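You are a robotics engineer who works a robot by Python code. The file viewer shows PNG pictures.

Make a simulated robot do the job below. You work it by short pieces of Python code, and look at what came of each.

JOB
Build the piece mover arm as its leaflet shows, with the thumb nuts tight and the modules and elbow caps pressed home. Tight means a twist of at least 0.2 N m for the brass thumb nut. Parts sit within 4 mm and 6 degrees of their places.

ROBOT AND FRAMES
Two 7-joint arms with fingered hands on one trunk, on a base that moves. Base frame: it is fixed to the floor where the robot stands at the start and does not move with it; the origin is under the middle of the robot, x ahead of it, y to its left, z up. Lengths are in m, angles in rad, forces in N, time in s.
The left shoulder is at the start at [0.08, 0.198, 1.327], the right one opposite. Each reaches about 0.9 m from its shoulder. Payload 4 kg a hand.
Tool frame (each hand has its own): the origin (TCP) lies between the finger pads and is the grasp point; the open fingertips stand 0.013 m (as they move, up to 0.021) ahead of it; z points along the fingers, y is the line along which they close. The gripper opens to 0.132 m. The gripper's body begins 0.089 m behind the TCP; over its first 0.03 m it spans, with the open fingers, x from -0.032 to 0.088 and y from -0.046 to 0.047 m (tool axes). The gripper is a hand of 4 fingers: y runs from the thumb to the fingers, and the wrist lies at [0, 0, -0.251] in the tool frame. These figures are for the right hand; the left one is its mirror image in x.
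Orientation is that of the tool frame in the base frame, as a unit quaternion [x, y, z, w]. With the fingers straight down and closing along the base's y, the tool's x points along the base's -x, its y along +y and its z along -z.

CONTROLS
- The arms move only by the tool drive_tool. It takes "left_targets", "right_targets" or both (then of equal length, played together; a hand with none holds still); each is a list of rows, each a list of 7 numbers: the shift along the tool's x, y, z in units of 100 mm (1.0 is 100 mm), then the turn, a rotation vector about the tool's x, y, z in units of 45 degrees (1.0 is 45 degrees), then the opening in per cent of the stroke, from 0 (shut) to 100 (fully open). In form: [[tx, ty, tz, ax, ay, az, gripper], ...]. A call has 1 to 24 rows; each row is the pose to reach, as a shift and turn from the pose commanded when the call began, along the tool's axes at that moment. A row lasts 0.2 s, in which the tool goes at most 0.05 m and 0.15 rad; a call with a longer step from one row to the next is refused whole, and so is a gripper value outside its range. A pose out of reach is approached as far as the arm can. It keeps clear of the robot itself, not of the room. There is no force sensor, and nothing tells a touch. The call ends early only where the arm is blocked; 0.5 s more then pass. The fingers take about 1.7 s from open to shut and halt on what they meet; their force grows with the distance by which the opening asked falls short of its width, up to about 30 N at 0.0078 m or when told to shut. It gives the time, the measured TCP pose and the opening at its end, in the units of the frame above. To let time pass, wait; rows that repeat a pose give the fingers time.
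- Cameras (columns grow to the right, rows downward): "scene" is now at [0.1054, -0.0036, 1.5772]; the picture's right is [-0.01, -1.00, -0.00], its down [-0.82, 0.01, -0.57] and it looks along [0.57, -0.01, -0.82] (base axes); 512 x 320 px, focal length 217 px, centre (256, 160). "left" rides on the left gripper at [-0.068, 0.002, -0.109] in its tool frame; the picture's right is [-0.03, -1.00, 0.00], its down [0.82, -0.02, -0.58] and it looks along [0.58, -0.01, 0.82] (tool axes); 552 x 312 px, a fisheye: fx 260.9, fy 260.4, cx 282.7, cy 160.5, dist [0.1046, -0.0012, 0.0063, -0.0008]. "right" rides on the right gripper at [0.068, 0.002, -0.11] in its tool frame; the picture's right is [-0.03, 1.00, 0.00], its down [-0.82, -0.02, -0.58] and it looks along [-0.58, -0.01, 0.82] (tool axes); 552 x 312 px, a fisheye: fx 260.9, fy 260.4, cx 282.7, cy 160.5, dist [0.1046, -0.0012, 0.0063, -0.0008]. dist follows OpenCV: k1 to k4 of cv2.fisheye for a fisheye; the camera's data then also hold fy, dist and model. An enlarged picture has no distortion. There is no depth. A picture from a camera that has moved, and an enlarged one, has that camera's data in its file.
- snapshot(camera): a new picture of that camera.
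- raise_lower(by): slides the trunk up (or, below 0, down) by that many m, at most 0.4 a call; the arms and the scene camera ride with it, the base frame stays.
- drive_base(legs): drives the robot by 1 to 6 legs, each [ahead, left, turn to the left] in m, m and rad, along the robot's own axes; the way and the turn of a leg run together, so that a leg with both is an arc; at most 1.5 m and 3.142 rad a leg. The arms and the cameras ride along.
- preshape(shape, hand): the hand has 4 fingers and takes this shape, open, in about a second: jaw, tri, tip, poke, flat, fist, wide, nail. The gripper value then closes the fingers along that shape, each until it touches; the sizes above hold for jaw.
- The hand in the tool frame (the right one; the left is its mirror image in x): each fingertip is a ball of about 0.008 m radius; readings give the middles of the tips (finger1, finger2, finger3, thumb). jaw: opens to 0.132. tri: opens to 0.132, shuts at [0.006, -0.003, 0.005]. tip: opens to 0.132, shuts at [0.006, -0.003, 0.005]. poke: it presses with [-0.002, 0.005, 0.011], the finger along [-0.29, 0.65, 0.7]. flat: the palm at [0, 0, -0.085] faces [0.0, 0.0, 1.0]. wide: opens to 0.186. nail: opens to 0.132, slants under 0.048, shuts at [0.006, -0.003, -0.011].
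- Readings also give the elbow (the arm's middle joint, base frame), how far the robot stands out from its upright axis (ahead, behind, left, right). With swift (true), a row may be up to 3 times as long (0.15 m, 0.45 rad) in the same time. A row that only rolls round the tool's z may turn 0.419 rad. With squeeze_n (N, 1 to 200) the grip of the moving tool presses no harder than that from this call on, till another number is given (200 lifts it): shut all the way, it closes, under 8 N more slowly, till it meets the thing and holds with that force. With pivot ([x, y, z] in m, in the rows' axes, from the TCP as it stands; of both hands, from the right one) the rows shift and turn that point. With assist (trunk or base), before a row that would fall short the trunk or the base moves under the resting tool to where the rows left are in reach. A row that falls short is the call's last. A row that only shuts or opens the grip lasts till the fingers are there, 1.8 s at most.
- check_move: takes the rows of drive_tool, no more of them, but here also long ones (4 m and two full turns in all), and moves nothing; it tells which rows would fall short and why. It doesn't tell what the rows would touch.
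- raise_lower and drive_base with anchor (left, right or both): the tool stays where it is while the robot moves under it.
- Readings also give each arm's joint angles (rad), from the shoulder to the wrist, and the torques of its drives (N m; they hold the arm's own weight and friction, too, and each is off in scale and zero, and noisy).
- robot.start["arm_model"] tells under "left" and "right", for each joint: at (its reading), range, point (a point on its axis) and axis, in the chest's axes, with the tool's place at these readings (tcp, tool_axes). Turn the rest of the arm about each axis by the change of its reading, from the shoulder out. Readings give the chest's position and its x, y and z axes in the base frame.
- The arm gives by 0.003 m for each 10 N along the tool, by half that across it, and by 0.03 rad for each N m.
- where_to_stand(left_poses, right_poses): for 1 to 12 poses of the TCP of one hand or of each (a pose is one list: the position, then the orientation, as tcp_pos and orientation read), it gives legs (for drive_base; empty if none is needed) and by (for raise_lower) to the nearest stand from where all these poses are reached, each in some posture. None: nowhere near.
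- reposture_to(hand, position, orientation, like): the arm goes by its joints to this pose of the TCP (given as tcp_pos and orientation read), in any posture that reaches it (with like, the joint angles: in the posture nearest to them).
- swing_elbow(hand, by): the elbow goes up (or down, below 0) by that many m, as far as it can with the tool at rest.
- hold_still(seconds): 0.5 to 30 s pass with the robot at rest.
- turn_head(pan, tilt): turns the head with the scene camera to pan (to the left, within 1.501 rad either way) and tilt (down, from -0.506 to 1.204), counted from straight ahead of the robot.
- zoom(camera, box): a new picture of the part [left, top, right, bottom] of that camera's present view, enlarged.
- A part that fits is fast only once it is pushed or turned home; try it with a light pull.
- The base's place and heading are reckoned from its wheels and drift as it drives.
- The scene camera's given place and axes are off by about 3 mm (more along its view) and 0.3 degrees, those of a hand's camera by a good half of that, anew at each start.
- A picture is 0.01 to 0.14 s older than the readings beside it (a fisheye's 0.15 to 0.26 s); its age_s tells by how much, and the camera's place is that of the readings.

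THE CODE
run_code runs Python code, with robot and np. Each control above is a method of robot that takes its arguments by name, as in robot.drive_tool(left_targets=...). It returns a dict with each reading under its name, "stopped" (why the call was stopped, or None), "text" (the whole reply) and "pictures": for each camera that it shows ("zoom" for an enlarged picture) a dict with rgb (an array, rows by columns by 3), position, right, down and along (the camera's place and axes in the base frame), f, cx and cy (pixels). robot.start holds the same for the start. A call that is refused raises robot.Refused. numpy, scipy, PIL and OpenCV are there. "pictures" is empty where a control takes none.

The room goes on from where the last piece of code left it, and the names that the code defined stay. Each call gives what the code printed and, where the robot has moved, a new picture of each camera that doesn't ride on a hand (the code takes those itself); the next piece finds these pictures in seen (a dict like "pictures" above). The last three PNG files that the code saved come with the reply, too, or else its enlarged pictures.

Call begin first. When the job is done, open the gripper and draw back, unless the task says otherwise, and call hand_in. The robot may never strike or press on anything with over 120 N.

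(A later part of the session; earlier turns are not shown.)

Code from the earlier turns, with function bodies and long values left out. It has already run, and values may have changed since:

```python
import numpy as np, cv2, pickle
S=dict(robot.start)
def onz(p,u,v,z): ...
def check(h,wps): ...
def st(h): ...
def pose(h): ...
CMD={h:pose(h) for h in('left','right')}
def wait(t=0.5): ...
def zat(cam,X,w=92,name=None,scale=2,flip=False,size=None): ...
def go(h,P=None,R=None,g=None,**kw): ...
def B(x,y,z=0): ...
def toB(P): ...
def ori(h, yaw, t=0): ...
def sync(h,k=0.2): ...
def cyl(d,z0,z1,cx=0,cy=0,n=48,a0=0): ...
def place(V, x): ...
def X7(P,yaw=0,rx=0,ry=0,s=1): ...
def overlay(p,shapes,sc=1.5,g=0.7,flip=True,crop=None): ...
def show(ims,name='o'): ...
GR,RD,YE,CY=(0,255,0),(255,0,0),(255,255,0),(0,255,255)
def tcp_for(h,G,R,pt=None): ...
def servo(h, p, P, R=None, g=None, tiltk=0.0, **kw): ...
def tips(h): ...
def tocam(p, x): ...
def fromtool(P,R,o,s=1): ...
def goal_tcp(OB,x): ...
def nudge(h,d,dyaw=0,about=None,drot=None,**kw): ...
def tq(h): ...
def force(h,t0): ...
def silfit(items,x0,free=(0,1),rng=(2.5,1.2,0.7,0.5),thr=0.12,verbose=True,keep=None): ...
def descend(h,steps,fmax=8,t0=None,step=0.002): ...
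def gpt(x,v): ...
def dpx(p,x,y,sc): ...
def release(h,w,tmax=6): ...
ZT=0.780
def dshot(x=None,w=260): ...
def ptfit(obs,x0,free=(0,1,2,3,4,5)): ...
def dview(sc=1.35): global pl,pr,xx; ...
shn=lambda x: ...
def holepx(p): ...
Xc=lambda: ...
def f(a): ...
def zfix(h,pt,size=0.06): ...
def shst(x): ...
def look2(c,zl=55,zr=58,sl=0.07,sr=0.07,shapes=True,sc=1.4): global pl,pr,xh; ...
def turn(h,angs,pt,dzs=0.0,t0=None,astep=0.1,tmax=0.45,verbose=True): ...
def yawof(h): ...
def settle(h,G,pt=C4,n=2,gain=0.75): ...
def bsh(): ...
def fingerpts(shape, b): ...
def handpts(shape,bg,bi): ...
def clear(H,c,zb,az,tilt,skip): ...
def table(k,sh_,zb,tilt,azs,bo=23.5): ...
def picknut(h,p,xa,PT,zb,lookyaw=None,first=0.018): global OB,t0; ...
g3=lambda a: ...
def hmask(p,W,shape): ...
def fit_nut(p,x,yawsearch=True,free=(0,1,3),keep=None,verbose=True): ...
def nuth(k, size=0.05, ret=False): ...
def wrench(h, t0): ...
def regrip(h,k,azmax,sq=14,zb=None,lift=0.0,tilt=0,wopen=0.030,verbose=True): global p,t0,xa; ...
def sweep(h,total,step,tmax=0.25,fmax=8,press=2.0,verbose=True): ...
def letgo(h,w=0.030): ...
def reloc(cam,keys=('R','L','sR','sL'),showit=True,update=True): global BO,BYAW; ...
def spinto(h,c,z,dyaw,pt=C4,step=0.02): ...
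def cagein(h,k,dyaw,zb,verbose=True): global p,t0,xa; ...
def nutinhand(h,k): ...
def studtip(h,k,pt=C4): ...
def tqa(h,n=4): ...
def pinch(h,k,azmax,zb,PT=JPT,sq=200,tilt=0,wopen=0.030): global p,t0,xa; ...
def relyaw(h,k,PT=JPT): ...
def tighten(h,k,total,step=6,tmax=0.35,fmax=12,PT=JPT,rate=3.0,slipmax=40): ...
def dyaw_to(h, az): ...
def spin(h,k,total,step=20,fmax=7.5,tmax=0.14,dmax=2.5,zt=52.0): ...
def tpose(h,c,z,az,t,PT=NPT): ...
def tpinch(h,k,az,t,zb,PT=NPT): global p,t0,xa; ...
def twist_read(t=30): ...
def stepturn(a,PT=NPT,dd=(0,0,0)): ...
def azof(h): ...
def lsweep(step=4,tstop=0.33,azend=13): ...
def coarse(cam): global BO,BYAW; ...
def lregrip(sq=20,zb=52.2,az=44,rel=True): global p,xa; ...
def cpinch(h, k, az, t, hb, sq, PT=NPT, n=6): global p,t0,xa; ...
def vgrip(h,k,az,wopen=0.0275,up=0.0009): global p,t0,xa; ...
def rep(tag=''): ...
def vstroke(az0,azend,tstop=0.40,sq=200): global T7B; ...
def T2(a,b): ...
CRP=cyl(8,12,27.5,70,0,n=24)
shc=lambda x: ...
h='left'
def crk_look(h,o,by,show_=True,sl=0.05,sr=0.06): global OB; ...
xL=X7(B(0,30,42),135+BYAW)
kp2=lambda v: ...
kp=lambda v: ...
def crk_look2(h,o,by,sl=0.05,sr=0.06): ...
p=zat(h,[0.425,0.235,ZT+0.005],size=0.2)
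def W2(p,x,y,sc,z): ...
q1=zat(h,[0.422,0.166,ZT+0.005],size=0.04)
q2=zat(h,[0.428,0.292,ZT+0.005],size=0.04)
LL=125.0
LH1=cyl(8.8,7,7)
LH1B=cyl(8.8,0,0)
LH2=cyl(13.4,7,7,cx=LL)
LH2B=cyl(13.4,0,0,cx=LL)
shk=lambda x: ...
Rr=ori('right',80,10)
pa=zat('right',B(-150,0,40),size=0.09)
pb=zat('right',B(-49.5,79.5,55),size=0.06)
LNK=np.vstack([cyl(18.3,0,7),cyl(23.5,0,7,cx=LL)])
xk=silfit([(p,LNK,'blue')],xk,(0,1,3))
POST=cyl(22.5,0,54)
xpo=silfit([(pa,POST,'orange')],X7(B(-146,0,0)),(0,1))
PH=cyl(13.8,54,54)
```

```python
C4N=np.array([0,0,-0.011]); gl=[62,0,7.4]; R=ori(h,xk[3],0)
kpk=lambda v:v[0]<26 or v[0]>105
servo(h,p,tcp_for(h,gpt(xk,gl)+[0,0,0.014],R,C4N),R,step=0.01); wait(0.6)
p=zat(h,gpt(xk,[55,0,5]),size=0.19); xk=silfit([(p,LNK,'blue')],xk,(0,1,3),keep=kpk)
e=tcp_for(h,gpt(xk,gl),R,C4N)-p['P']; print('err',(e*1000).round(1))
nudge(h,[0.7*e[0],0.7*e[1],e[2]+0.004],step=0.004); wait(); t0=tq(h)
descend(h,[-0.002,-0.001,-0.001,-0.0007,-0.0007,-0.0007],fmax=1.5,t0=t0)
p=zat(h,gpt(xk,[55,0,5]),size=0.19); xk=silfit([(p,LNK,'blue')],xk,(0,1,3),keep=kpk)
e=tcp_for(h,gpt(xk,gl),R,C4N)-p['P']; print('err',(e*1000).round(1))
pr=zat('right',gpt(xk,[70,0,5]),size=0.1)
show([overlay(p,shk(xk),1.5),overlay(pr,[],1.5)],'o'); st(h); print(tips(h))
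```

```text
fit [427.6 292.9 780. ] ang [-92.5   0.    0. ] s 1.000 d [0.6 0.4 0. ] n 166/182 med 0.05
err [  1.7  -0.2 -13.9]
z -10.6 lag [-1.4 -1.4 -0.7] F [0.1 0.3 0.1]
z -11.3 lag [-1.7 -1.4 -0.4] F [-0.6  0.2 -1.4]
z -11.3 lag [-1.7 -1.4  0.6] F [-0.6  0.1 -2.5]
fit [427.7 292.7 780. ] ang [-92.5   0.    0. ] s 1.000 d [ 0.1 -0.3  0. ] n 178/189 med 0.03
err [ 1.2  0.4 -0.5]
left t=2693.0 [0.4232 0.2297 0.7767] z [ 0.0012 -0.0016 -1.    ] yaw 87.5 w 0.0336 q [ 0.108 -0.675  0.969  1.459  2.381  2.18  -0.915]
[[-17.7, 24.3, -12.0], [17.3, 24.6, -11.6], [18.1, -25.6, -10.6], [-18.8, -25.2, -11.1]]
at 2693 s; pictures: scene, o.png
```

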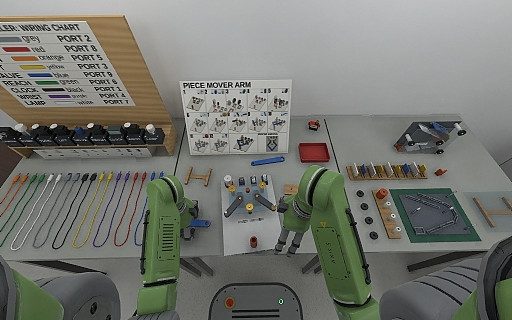

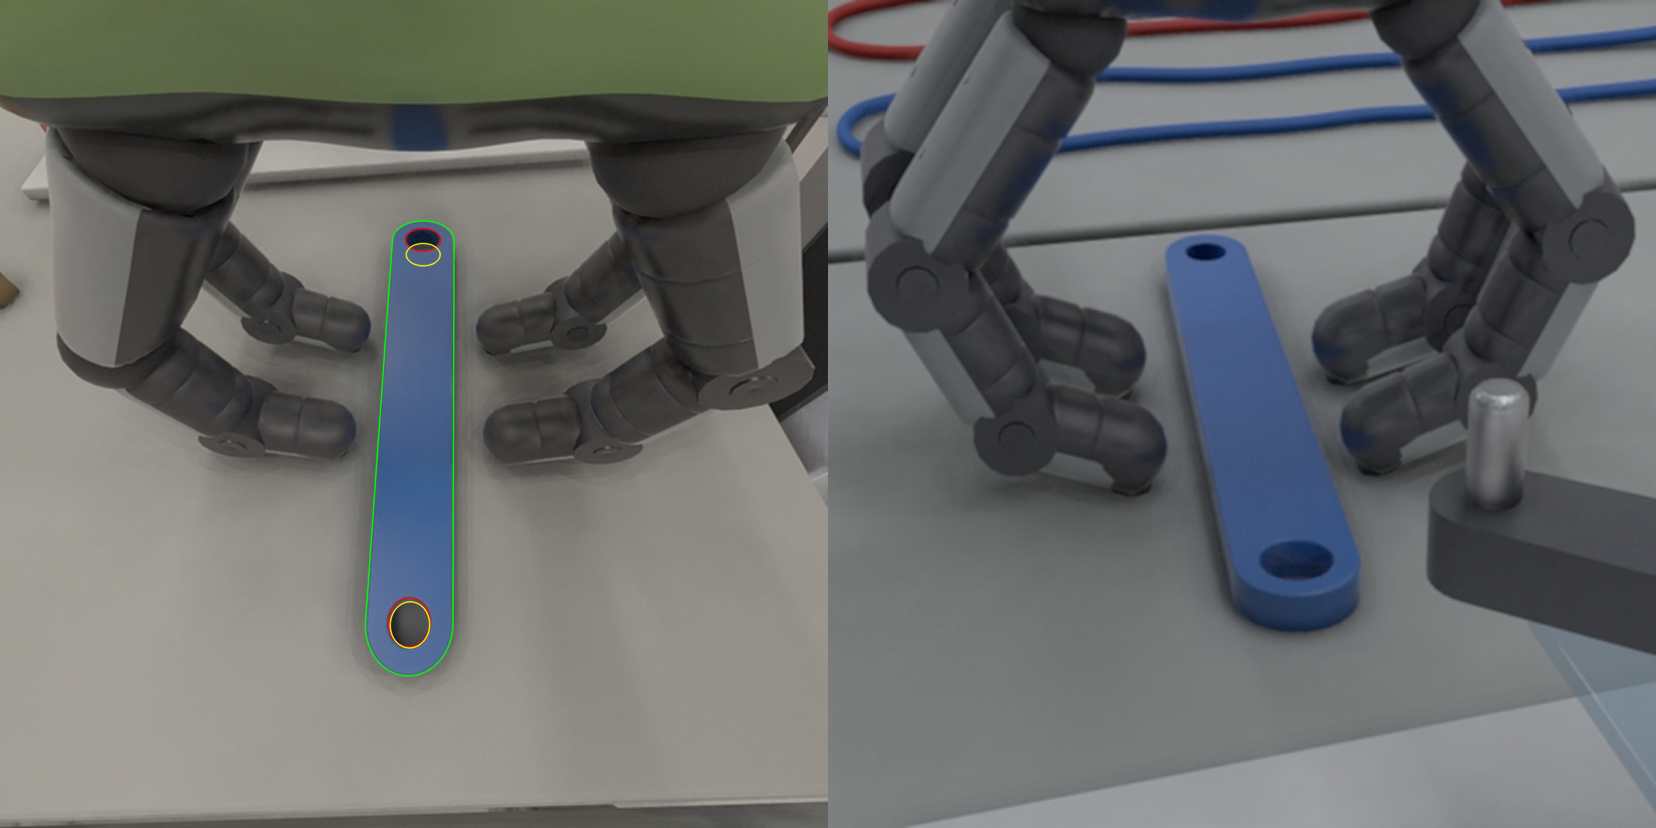

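```python
nudge(h,[0,0,0.0012]); nudge(h,[0.0009,0.0003,0]); nudge(h,[0,0,-0.0010]); wait(); print(force(h,t0))
go(h,g=0,squeeze_n=8); wait(1.5); print(tips(h),S[h+'_grip_width'],force(h,t0))
nudge(h,[0,0,0.004],step=0.002); nudge(h,[0,0,0.008],step=0.004); wait(0.6); print(tips(h))
xg=xk.copy(); xg[2]+=0.0115
p=zat(h,gpt(xg,[55,0,5]),size=0.19); xg=silfit([(p,LNK,'blue')],xg,(0,1,2,3),keep=kpk)
pr=zat('right',gpt(xg,[70,0,5]),size=0.1)
show([overlay(p,shk(xg),1.5),overlay(pr,shk(xg),1.5)],'o'); st(h)
```

```text
[ 1.2974 -0.0386 -2.8795]
[[-18.4, 13.6, -10.9], [18.2, 16.4, -11.3], [18.2, -16.4, -11.6], [-18.0, -17.5, -11.7]] 0.017 [ 0.0727  0.3693 -0.7764]
[[-18.4, 13.6, -10.9], [18.2, 16.4, -11.3], [18.2, -16.4, -11.6], [-18.0, -17.5, -11.7]]
fit [430.2 292.9 791.3] ang [-94.2   0.    0. ] s 1.000 d [ 2.5  0.2 -0.2] n 169/189 med 0.04
left t=2699.4 [0.4253 0.2307 0.7881] z [ 0.0012 -0.0016 -1.    ] yaw 87.5 w 0.017 q [ 0.11  -0.686  1.     1.463  2.354  2.222 -0.942]
at 2699 s; pictures: scene, o.png
```

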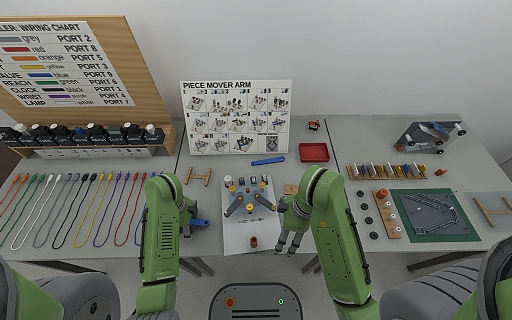

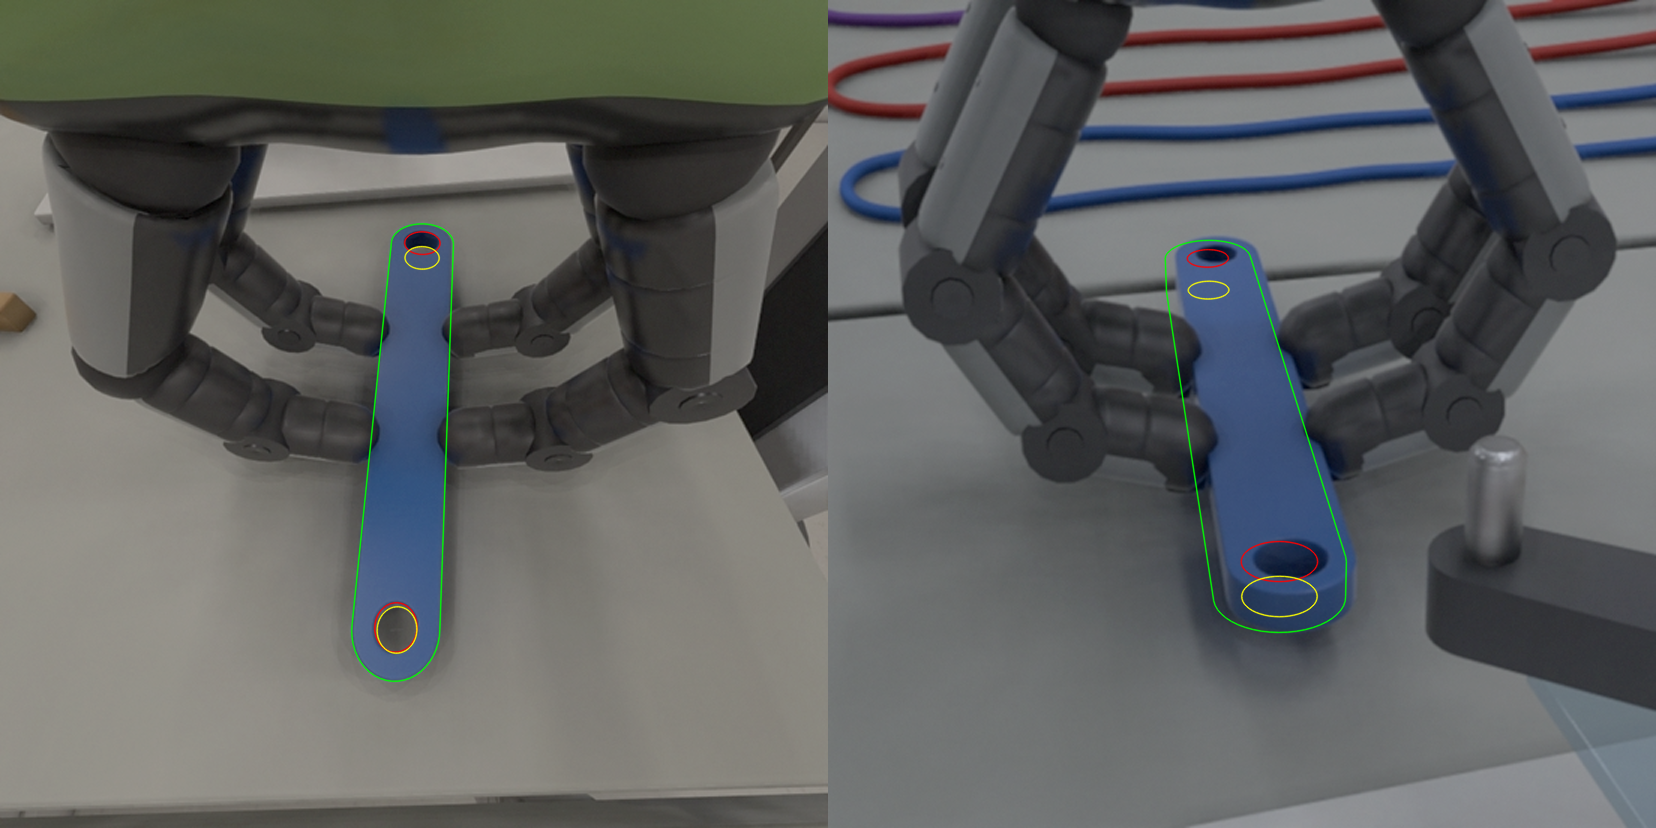

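```python
OB=tocam(p,xg); print(OB[0]*1000)
wait(3)
def lk_fit(h,free=(0,1,2,3)):
    global OB
    xg=fromtool(*pose(h),OB); p=zat(h,gpt(xg,[55,0,5]),size=0.19); xg=fromtool(p['P'],p['R'],OB)
    xg=silfit([(p,LNK,'blue')],xg,free,keep=kpk); OB=tocam(p,xg); print('OB',(OB[0]*1000).round(1)); return p,xg
p,xg=lk_fit(h); print(tips(h))
PINL=B(-49.5,79.5,54.5); d=xpo[:3]-PINL; azL=np.degrees(np.arctan2(d[1],d[0])); print(azL,np.hypot(*d[:2]))
xt=X7(PINL+[0,0,0.028],azL)
P1,R1=goal_tcp(OB,xt); print(P1)
print(check(h,[([0.425,0.23,0.89],CMD[h][1]),([P1[0],P1[1],0.89],R1),(P1,R1),(P1-[0,0,0.03],R1)]))
```

```text
[-62.341   -2.5361  -3.4627]
fit [430.4 292.9 791.4] ang [-94.3  -0.    0. ] s 1.000 d [ 0.3 -0.1  0.2] n 169/189 med 0.05
OB [-62.3  -2.8  -3.7]
[[-18.4, 13.6, -10.9], [18.2, 16.4, -11.3], [18.2, -16.4, -11.6], [-17.4, -17.4, -10.6]]
-134.37178693241276 0.12332636706277778
[0.3916 0.0486 0.867 ]
every row is in reach
left fingertips at the last pose, as now bent (base frame): [[0.559, 0.067, 0.848], [0.538, 0.037, 0.848], [0.566, 0.02, 0.848], [0.585, 0.05, 0.848]]
at 2702 s; pictures: scene, 5416_zoom.png
```

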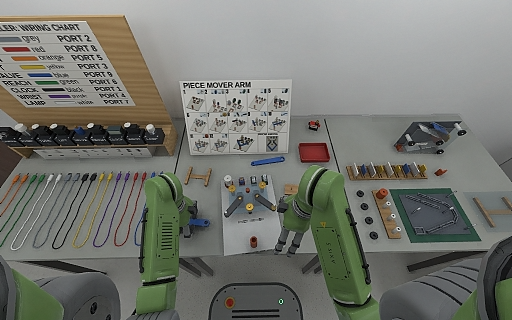

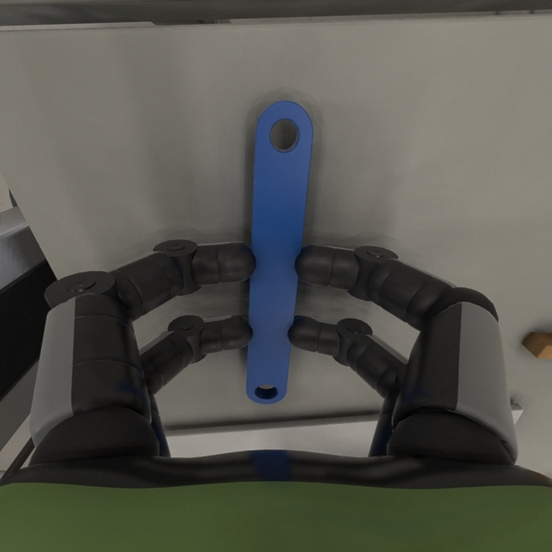

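```python
go(h,[CMD[h][0][0],CMD[h][0][1],0.89],step=0.012); go(h,[P1[0],P1[1],0.89],R1,step=0.015,astep=0.08); wait(); sync(h,0.4)
go(h,P1,R1,step=0.008); wait(0.6); sync(h,0.3); st(h); print(tips(h))
p,xg=lk_fit(h,(0,1,3))
def lk_look(h,o,xcr,pin,sz=0.04):
    xg=fromtool(*pose(h),OB)
    a=zat(h,gpt(xg,[0,0,3]),size=sz); b=zat(h,gpt(xg,[LL,0,-5]),size=0.06); c=zat(o,xpo[:3]+[0,0,0.06],size=0.07); d=zat(o,gpt(xcr,[70,0,28]),size=0.06)
    xg=fromtool(a['P'],a['R'],OB)
    print('small-pin',((xg[:3]-gpt(xcr,[70,0,12]))*1000).round(1),'big-post',((gpt(xg,[LL,0,0])-xpo[:3]-[0,0,0.054])*1000).round(1),'tilt',xg[4:6].round(1))
    sh=shk(xg)+[(place(pin,xcr),CY),(place(POST,xpo),CY),(place(PH,xpo),CY)]
    ims=[overlay(q,sh,1.25) for q in (a,b,d,c)]
    show(np.vstack([np.hstack(ims[:2]),np.hstack(ims[2:])]),'o'); return xg,a,b,c,d
xg,a,b,c,d=lk_look(h,'right',xL,CRP)
```

```text
left t=2709.8 [0.3915 0.0486 0.8671] z [-0.0032 -0.0032 -1.    ] yaw 47.7 w 0.0167 q [-0.543 -0.778  1.29   1.426  2.149  2.519 -1.194]
[[-18.4, 13.6, -10.9], [18.2, 16.4, -11.3], [18.2, -16.4, -11.6], [-17.4, -17.4, -10.6]]
fit [435.3  92.3 870.5] ang [-133.9   -0.1    0.1] s 1.000 d [ 0.3 -0.   0. ] n 141/189 med 0.10
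OB [-62.5  -3.1  -3.7]
small-pin [-0.5 -0.3 28.5] big-post [-0.9 -2.2 28.8] tilt [-0.1  0.1]
at 2710 s; pictures: scene, o.png
```

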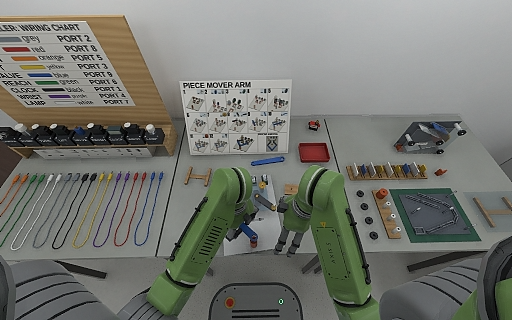

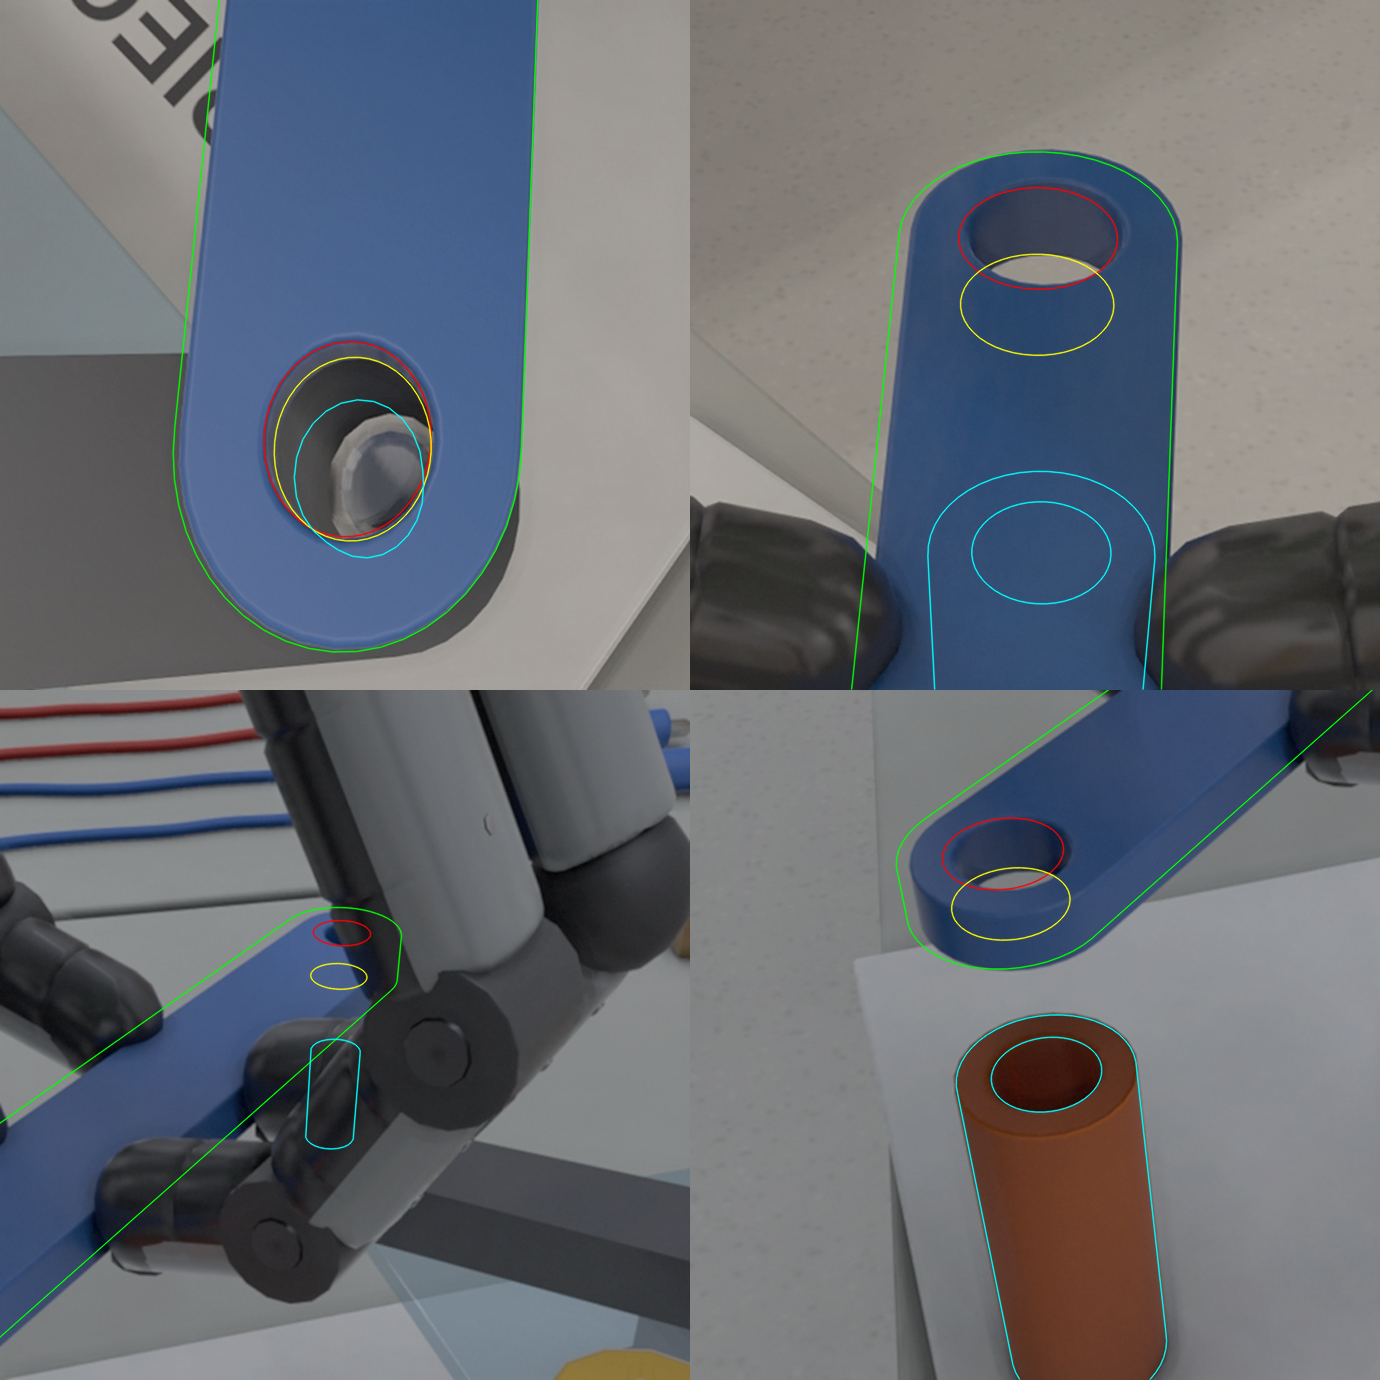

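```python
xLl=xL.copy(); xLl[:3]+=[-0.0011,0.002,0]
nudge(h,[-0.0004,0.002,-0.0095],step=0.004); wait(0.6); t0=tq(h)
p,xg=lk_fit(h,(0,1,3))
xg,a,b,c,d=lk_look(h,'right',xLl,CRP)
```

```text
fit [434.6  94.2 860.2] ang [-134.5   -0.     0.2] s 1.000 d [-0.1 -0.1  0. ] n 134/189 med 0.04
OB [-62.3  -3.1  -3.7]
small-pin [-0.  -0.4 18.2] big-post [-2.5  0.5 18.5] tilt [-0.   0.2]
at 2711 s; pictures: scene, o.png
```

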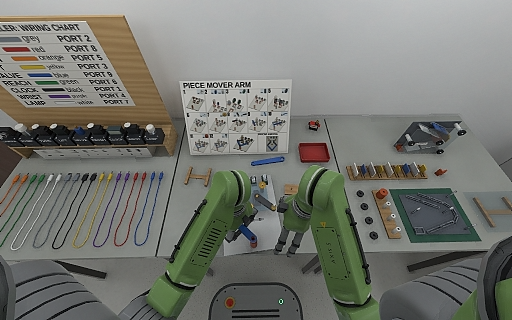

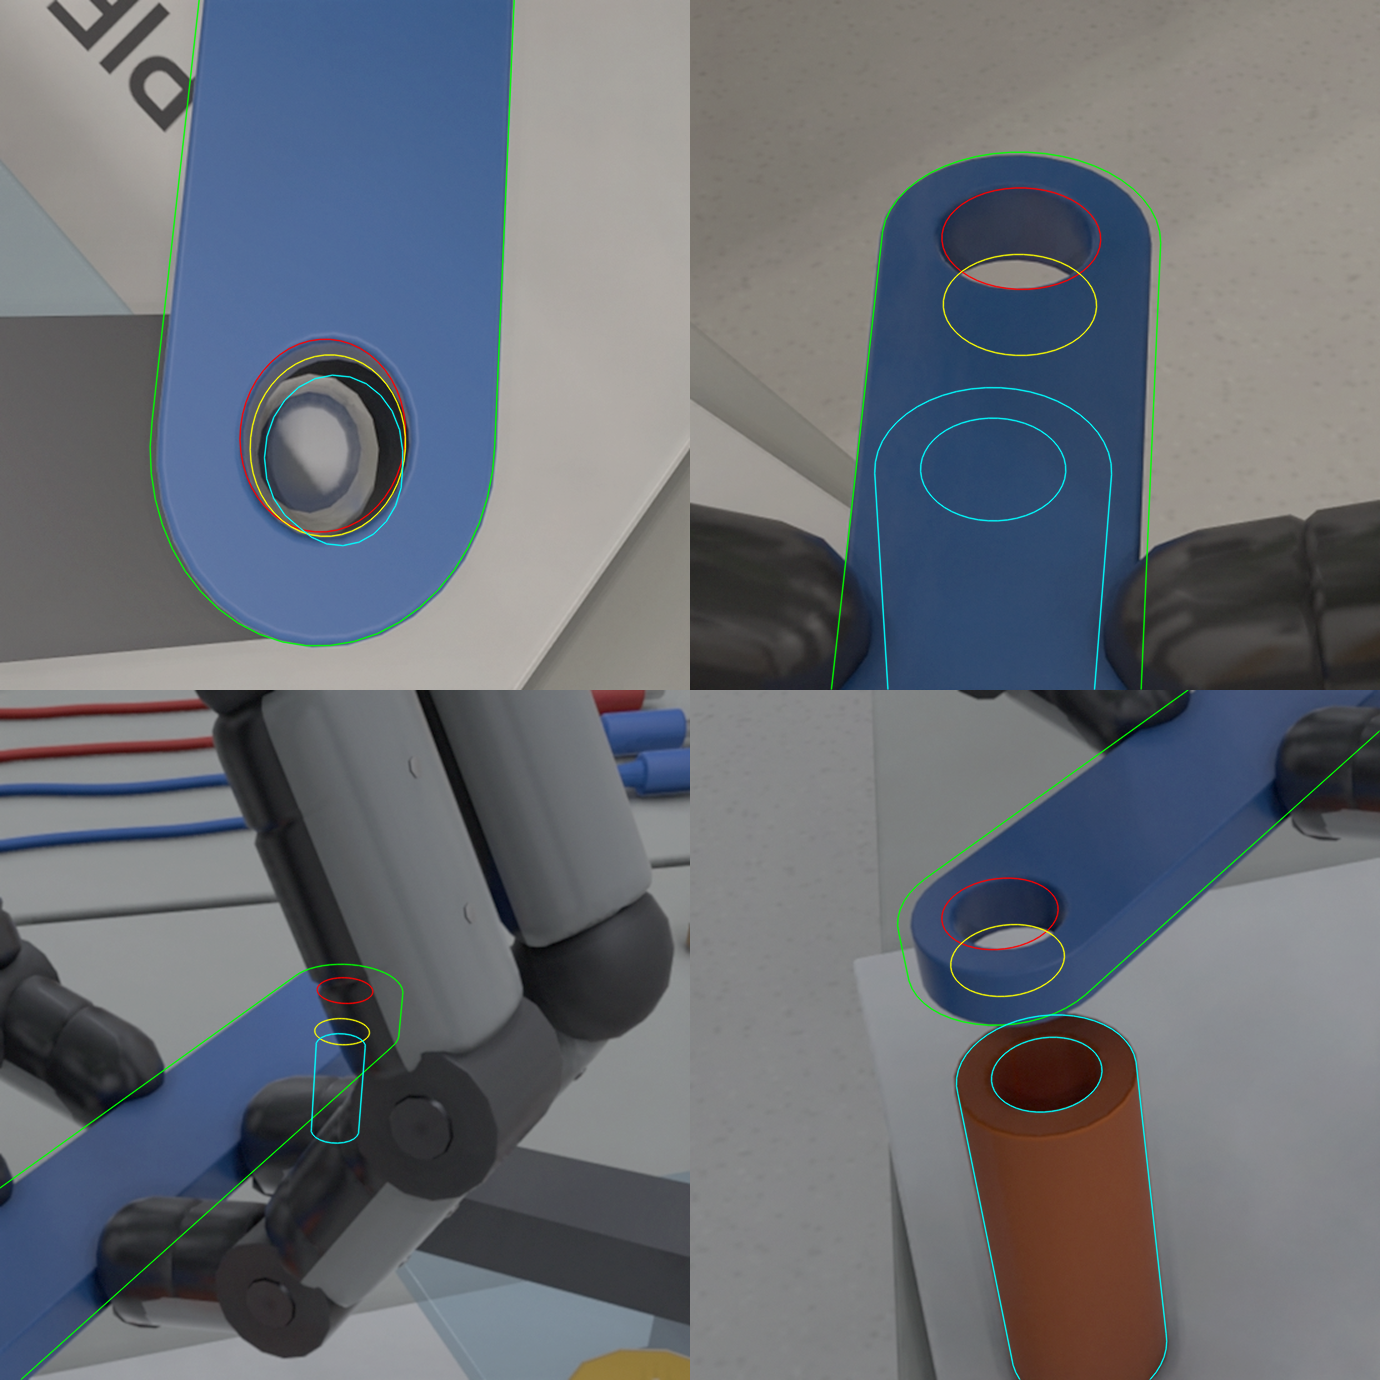

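```python
nudge(h,[0.0008,-0.0006,-0.0015],step=0.002); wait(0.6)
xg,a,b,c,d=lk_look(h,'right',xLl,CRP)
```

```text
small-pin [ 1.1 -1.7 17. ] big-post [-1.4 -0.7 17.4] tilt [-0.   0.2]
at 2713 s; pictures: scene, o.png
```

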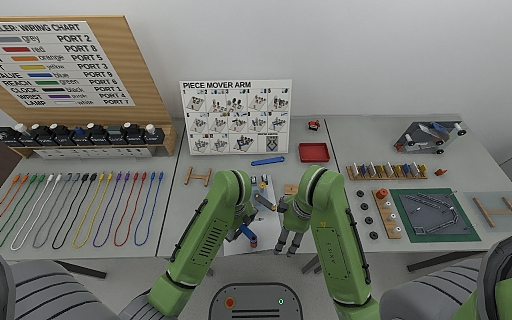

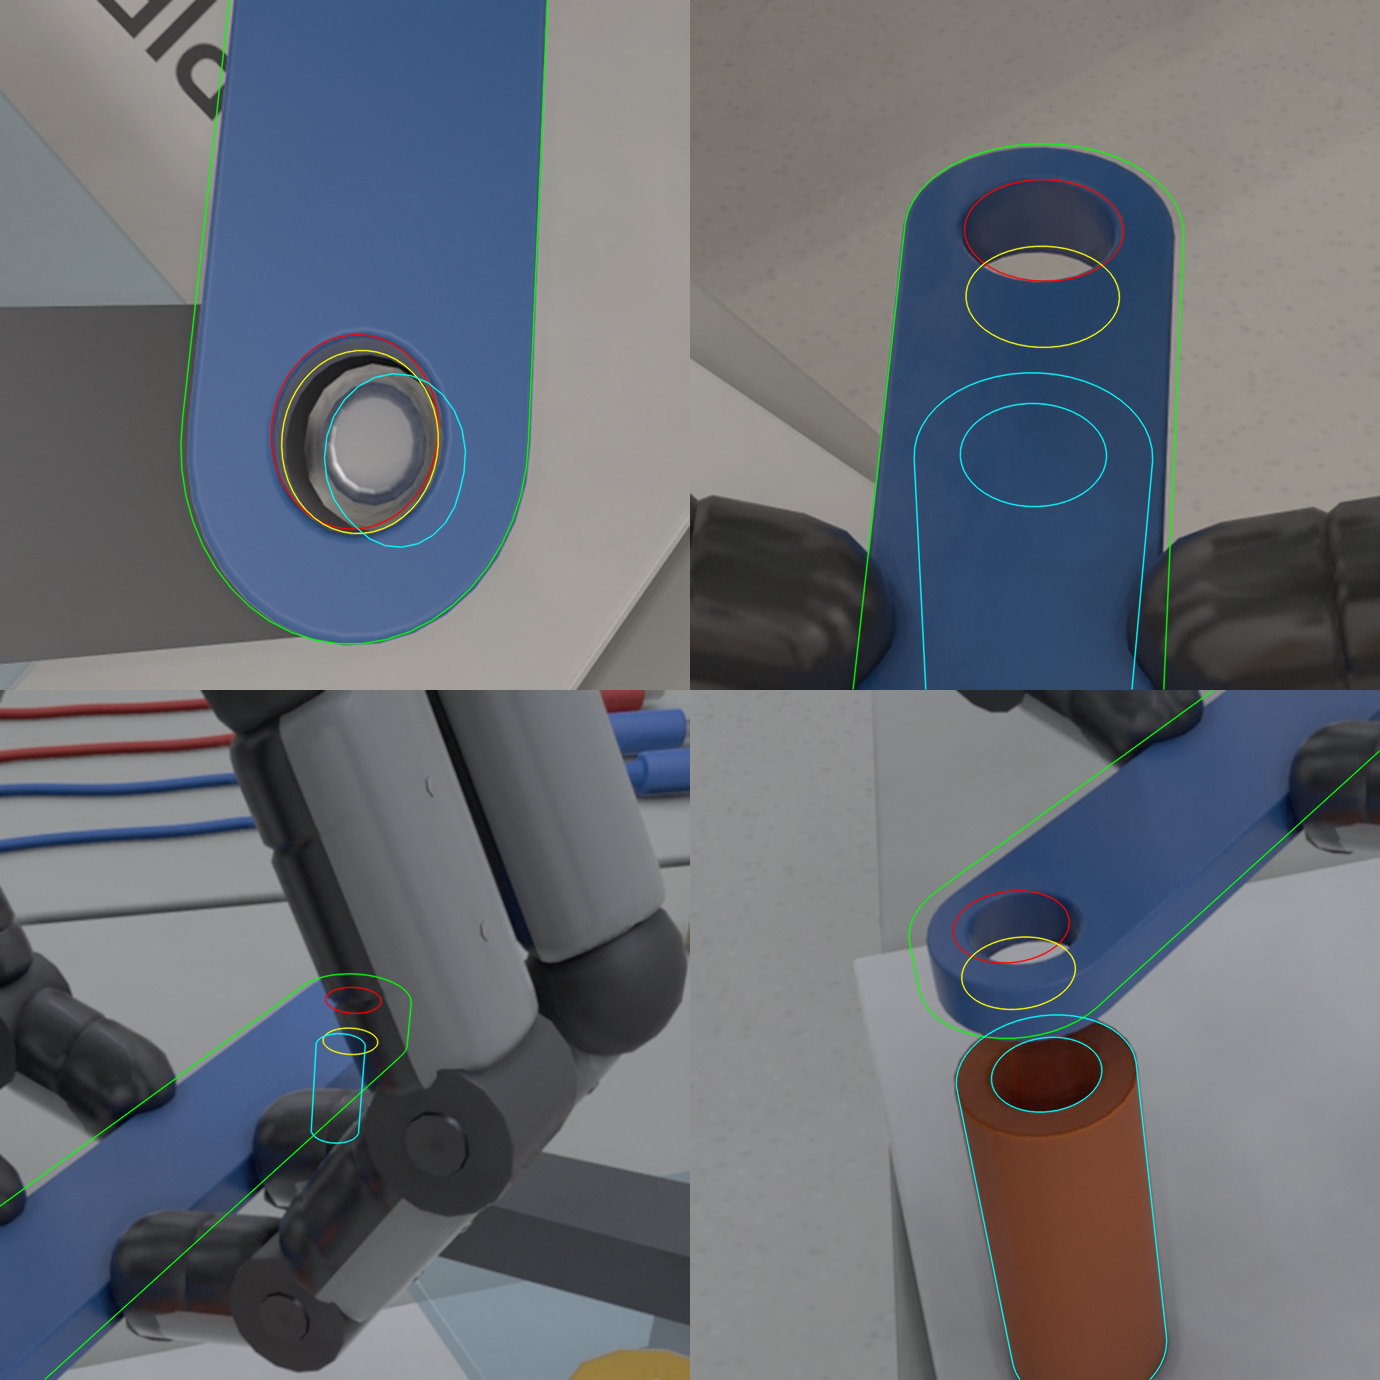

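```python
nudge(h,[-0.00035,0.0003,-0.001],step=0.002); wait(0.5)
descend(h,[-0.0015,-0.0015,-0.002,-0.002],fmax=1.5,t0=t0)
p,xg=lk_fit(h,(0,1,3))
xg,a,b,c,d=lk_look(h,'right',xLl,CRP)
```

```text
z 64.4 lag [-1.6 -0.6 -1.1] F [-0.3  0.6  0.7]
z 63.5 lag [-0.9 -0.6 -0.5] F [ 0.2 -0.1 -0.3]
z 62.2 lag [-1.2 -0.8  0.2] F [-0.5  0.7  1.4]
z 59.6 lag [-1.5 -0.6 -0.4] F [-0.1  0.2  0.6]
fit [434.9  93.5 851. ] ang [-134.3   -0.     0.1] s 1.000 d [-0.5 -0.1  0. ] n 72/188 med 0.12
OB [-61.9  -2.7  -3.7]
small-pin [ 0.2 -1.1  9. ] big-post [-2.  -0.4  9.2] tilt [-0.   0.1]
at 2718 s; pictures: scene, o.png
```

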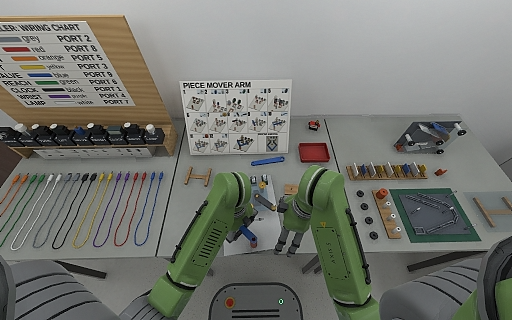

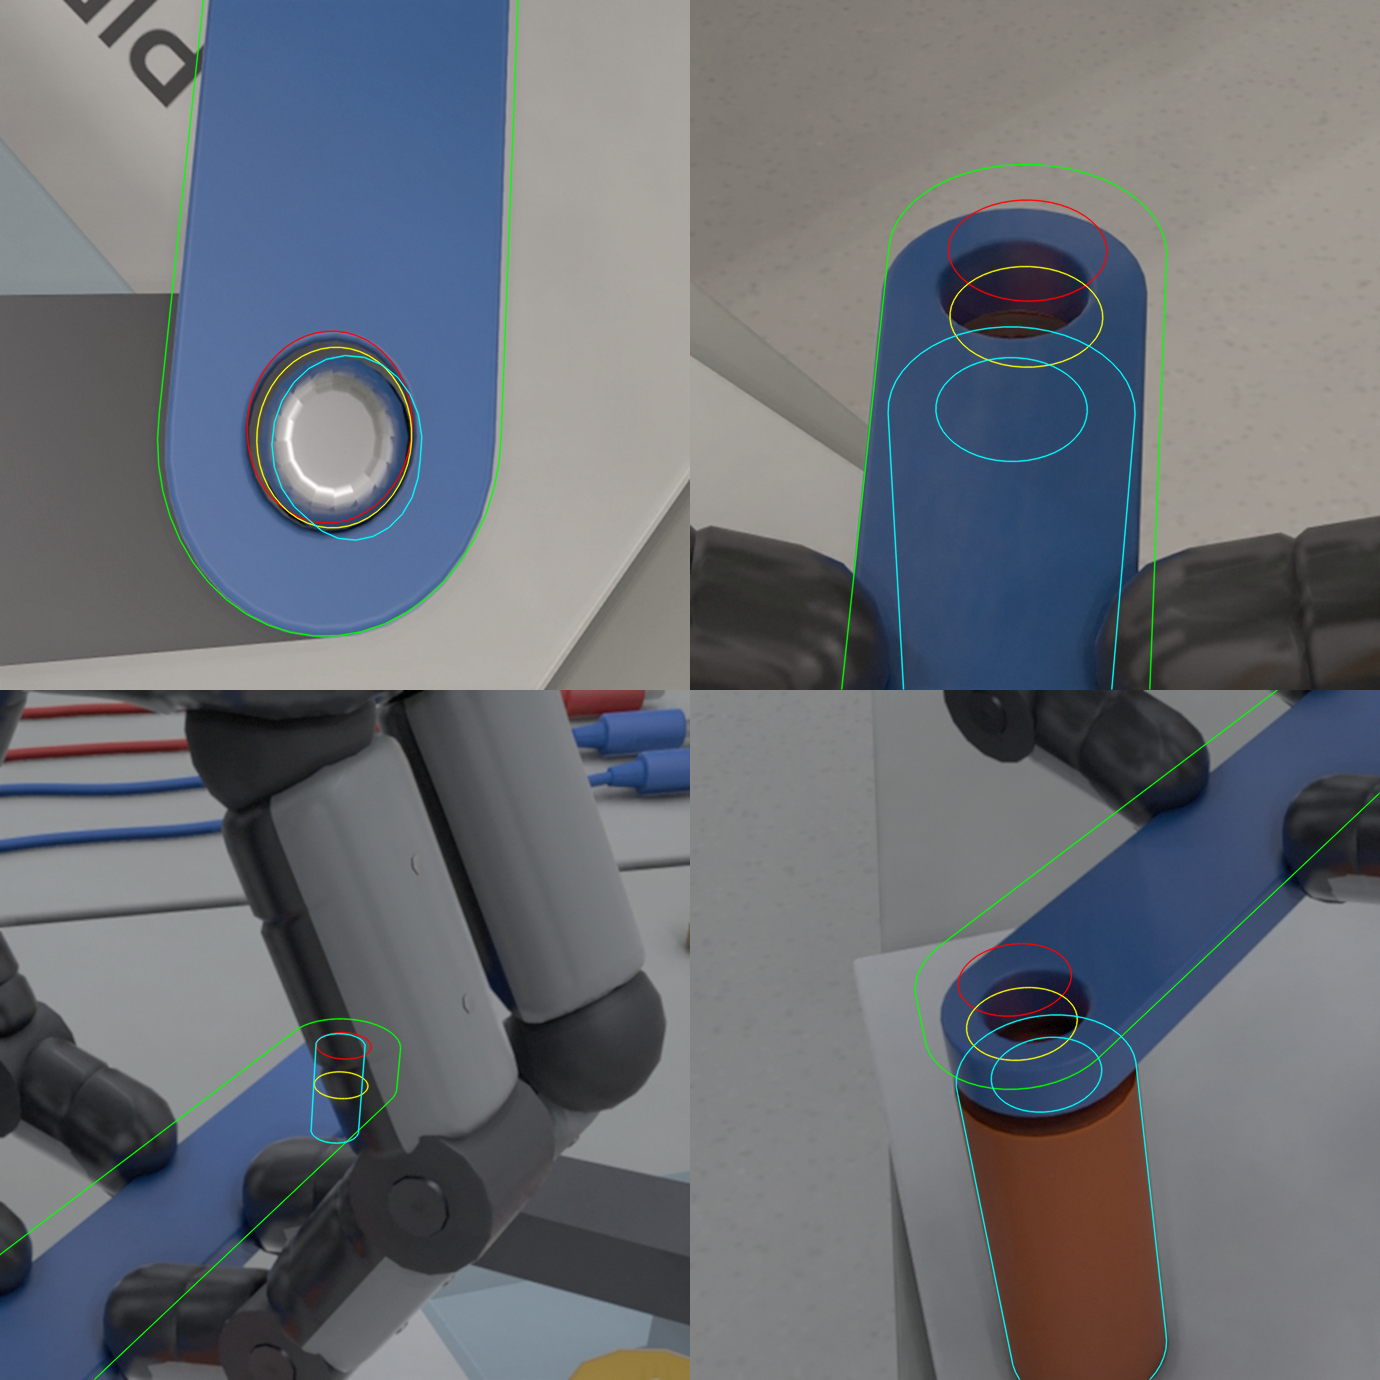

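```python
descend(h,[-0.002,-0.002,-0.0015],fmax=1.5,t0=t0); print(tips(h))
xg,a,b,c,d=lk_look(h,'right',xLl,CRP)
```

```text
z 57.0 lag [-0.8 -1.3 -1. ] F [ 0.1 -0.   0.7]
z 55.9 lag [-0.2 -0.6 -0.1] F [-0.6  0.4 -2. ]
[[-17.7, 12.8, -10.6], [18.7, 15.3, -10.7], [18.8, -14.7, -10.1], [-18.0, -15.5, -9.6]]
small-pin [ 0.4 -1.5  5.7] big-post [-1.9 -0.7  6.3] tilt [-0.2  0.2]
at 2720 s; pictures: scene, o.png
```

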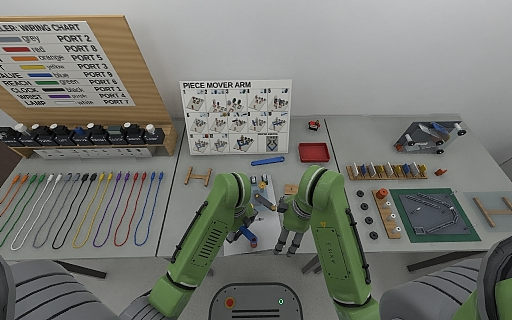

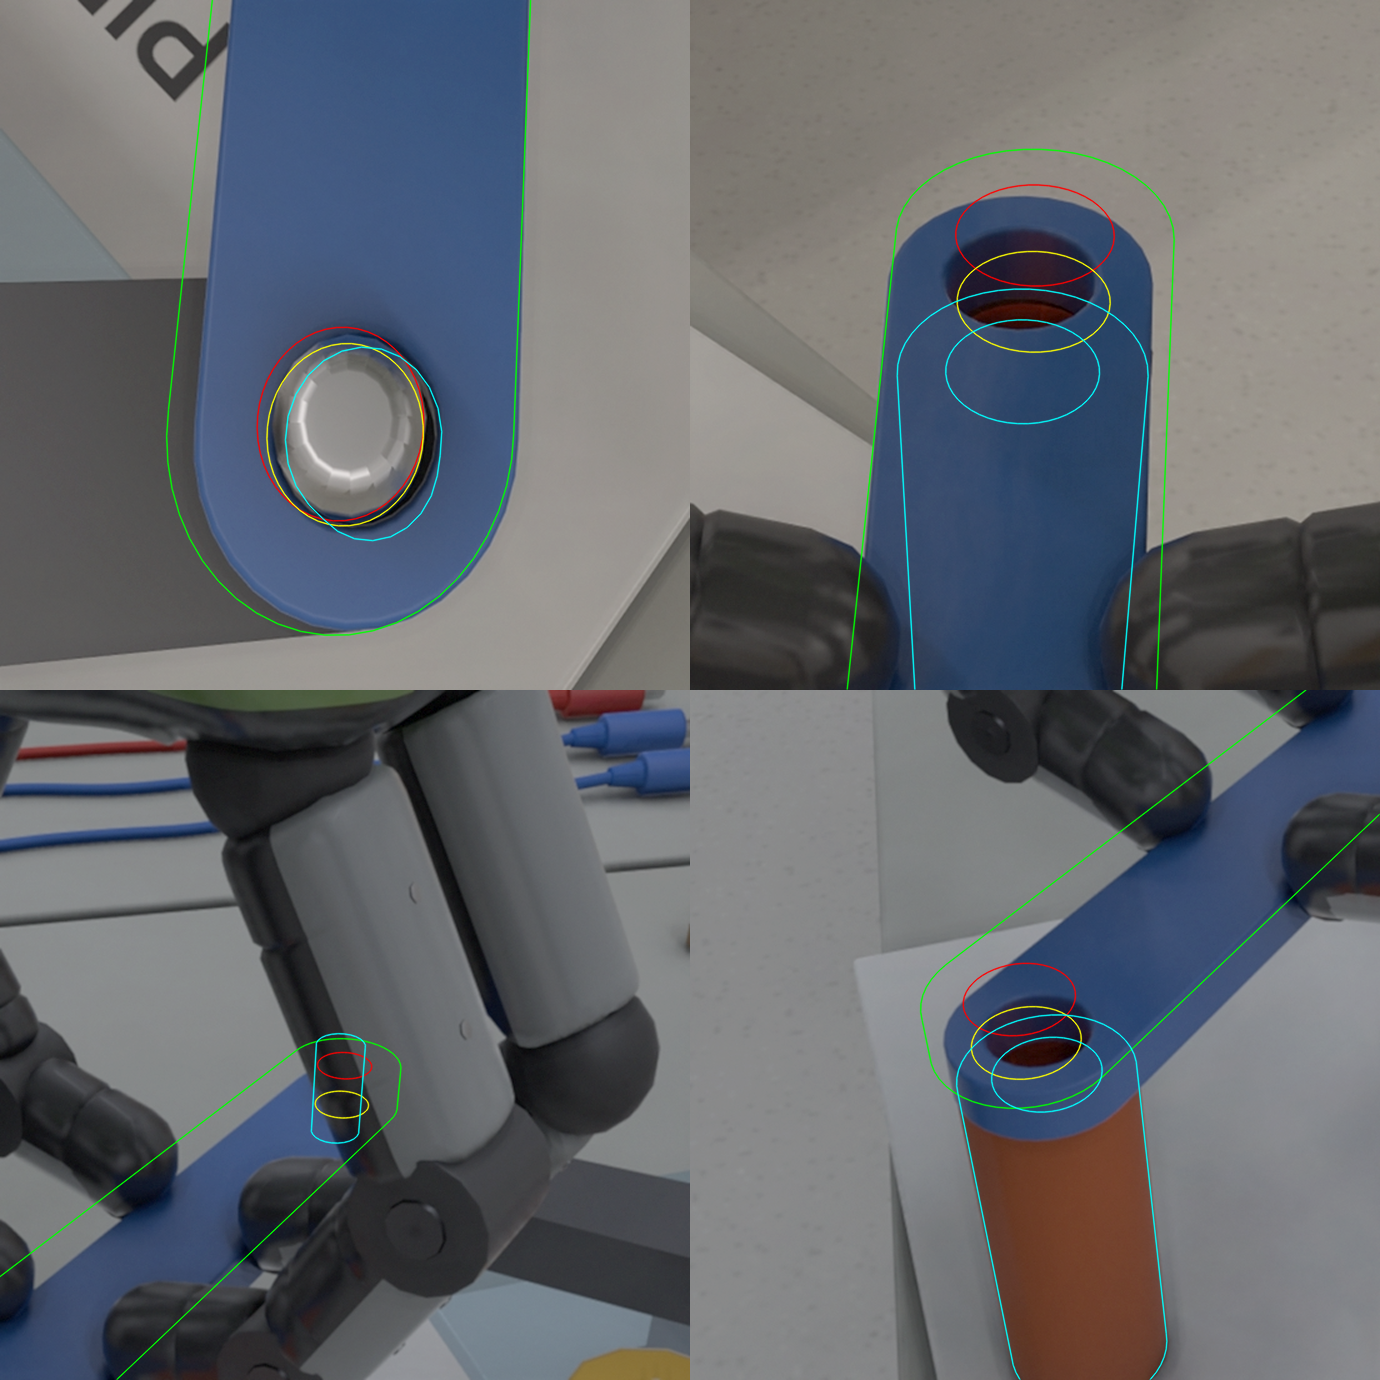

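```python
release(h,0.036)
nudge(h,[0,0,0.012],step=0.004); nudge(h,[0,0,0.04],step=0.01); wait(0.6)
x1=X7(gpt(xL,[70,0,12]),azL)
c=zat('right',xpo[:3]+[0,0,0.055],size=0.06); d=zat('right',gpt(xL,[70,0,15]),size=0.06); e=zat('right',gpt(x1,[60,0,3]),size=0.16)
kpk2=lambda v:True
x1=silfit([(e,LNK,'blue')],x1,(0,1,3))
print('small-pin',((x1[:3]-gpt(xL,[70,0,12]))*1000).round(1),'big-post',((gpt(x1,[LL,0,0])-xpo[:3]-[0,0,0.054])*1000).round(1))
sh=shk(x1)+[(place(CRP,xL),CY),(place(POST,xpo),CY),(place(PH,xpo),CY)]
show([overlay(q,sh,1.2) for q in (c,d,e)],'o')
```

```text
released after 0 [[-18.5, 25.8, -10.4], [18.3, 25.7, -10.3], [17.6, -26.0, -10.1], [-17.8, -26.4, -11.1]]
fit [436.4  94.6 842. ] ang [-134.1    0.     0. ] s 1.000 d [0.6 2.  0. ] n 264/326 med 0.09
small-pin [0.6 2.  0. ] big-post [-0.2  0.4  0. ]
at 2725 s; pictures: scene, o.png
```

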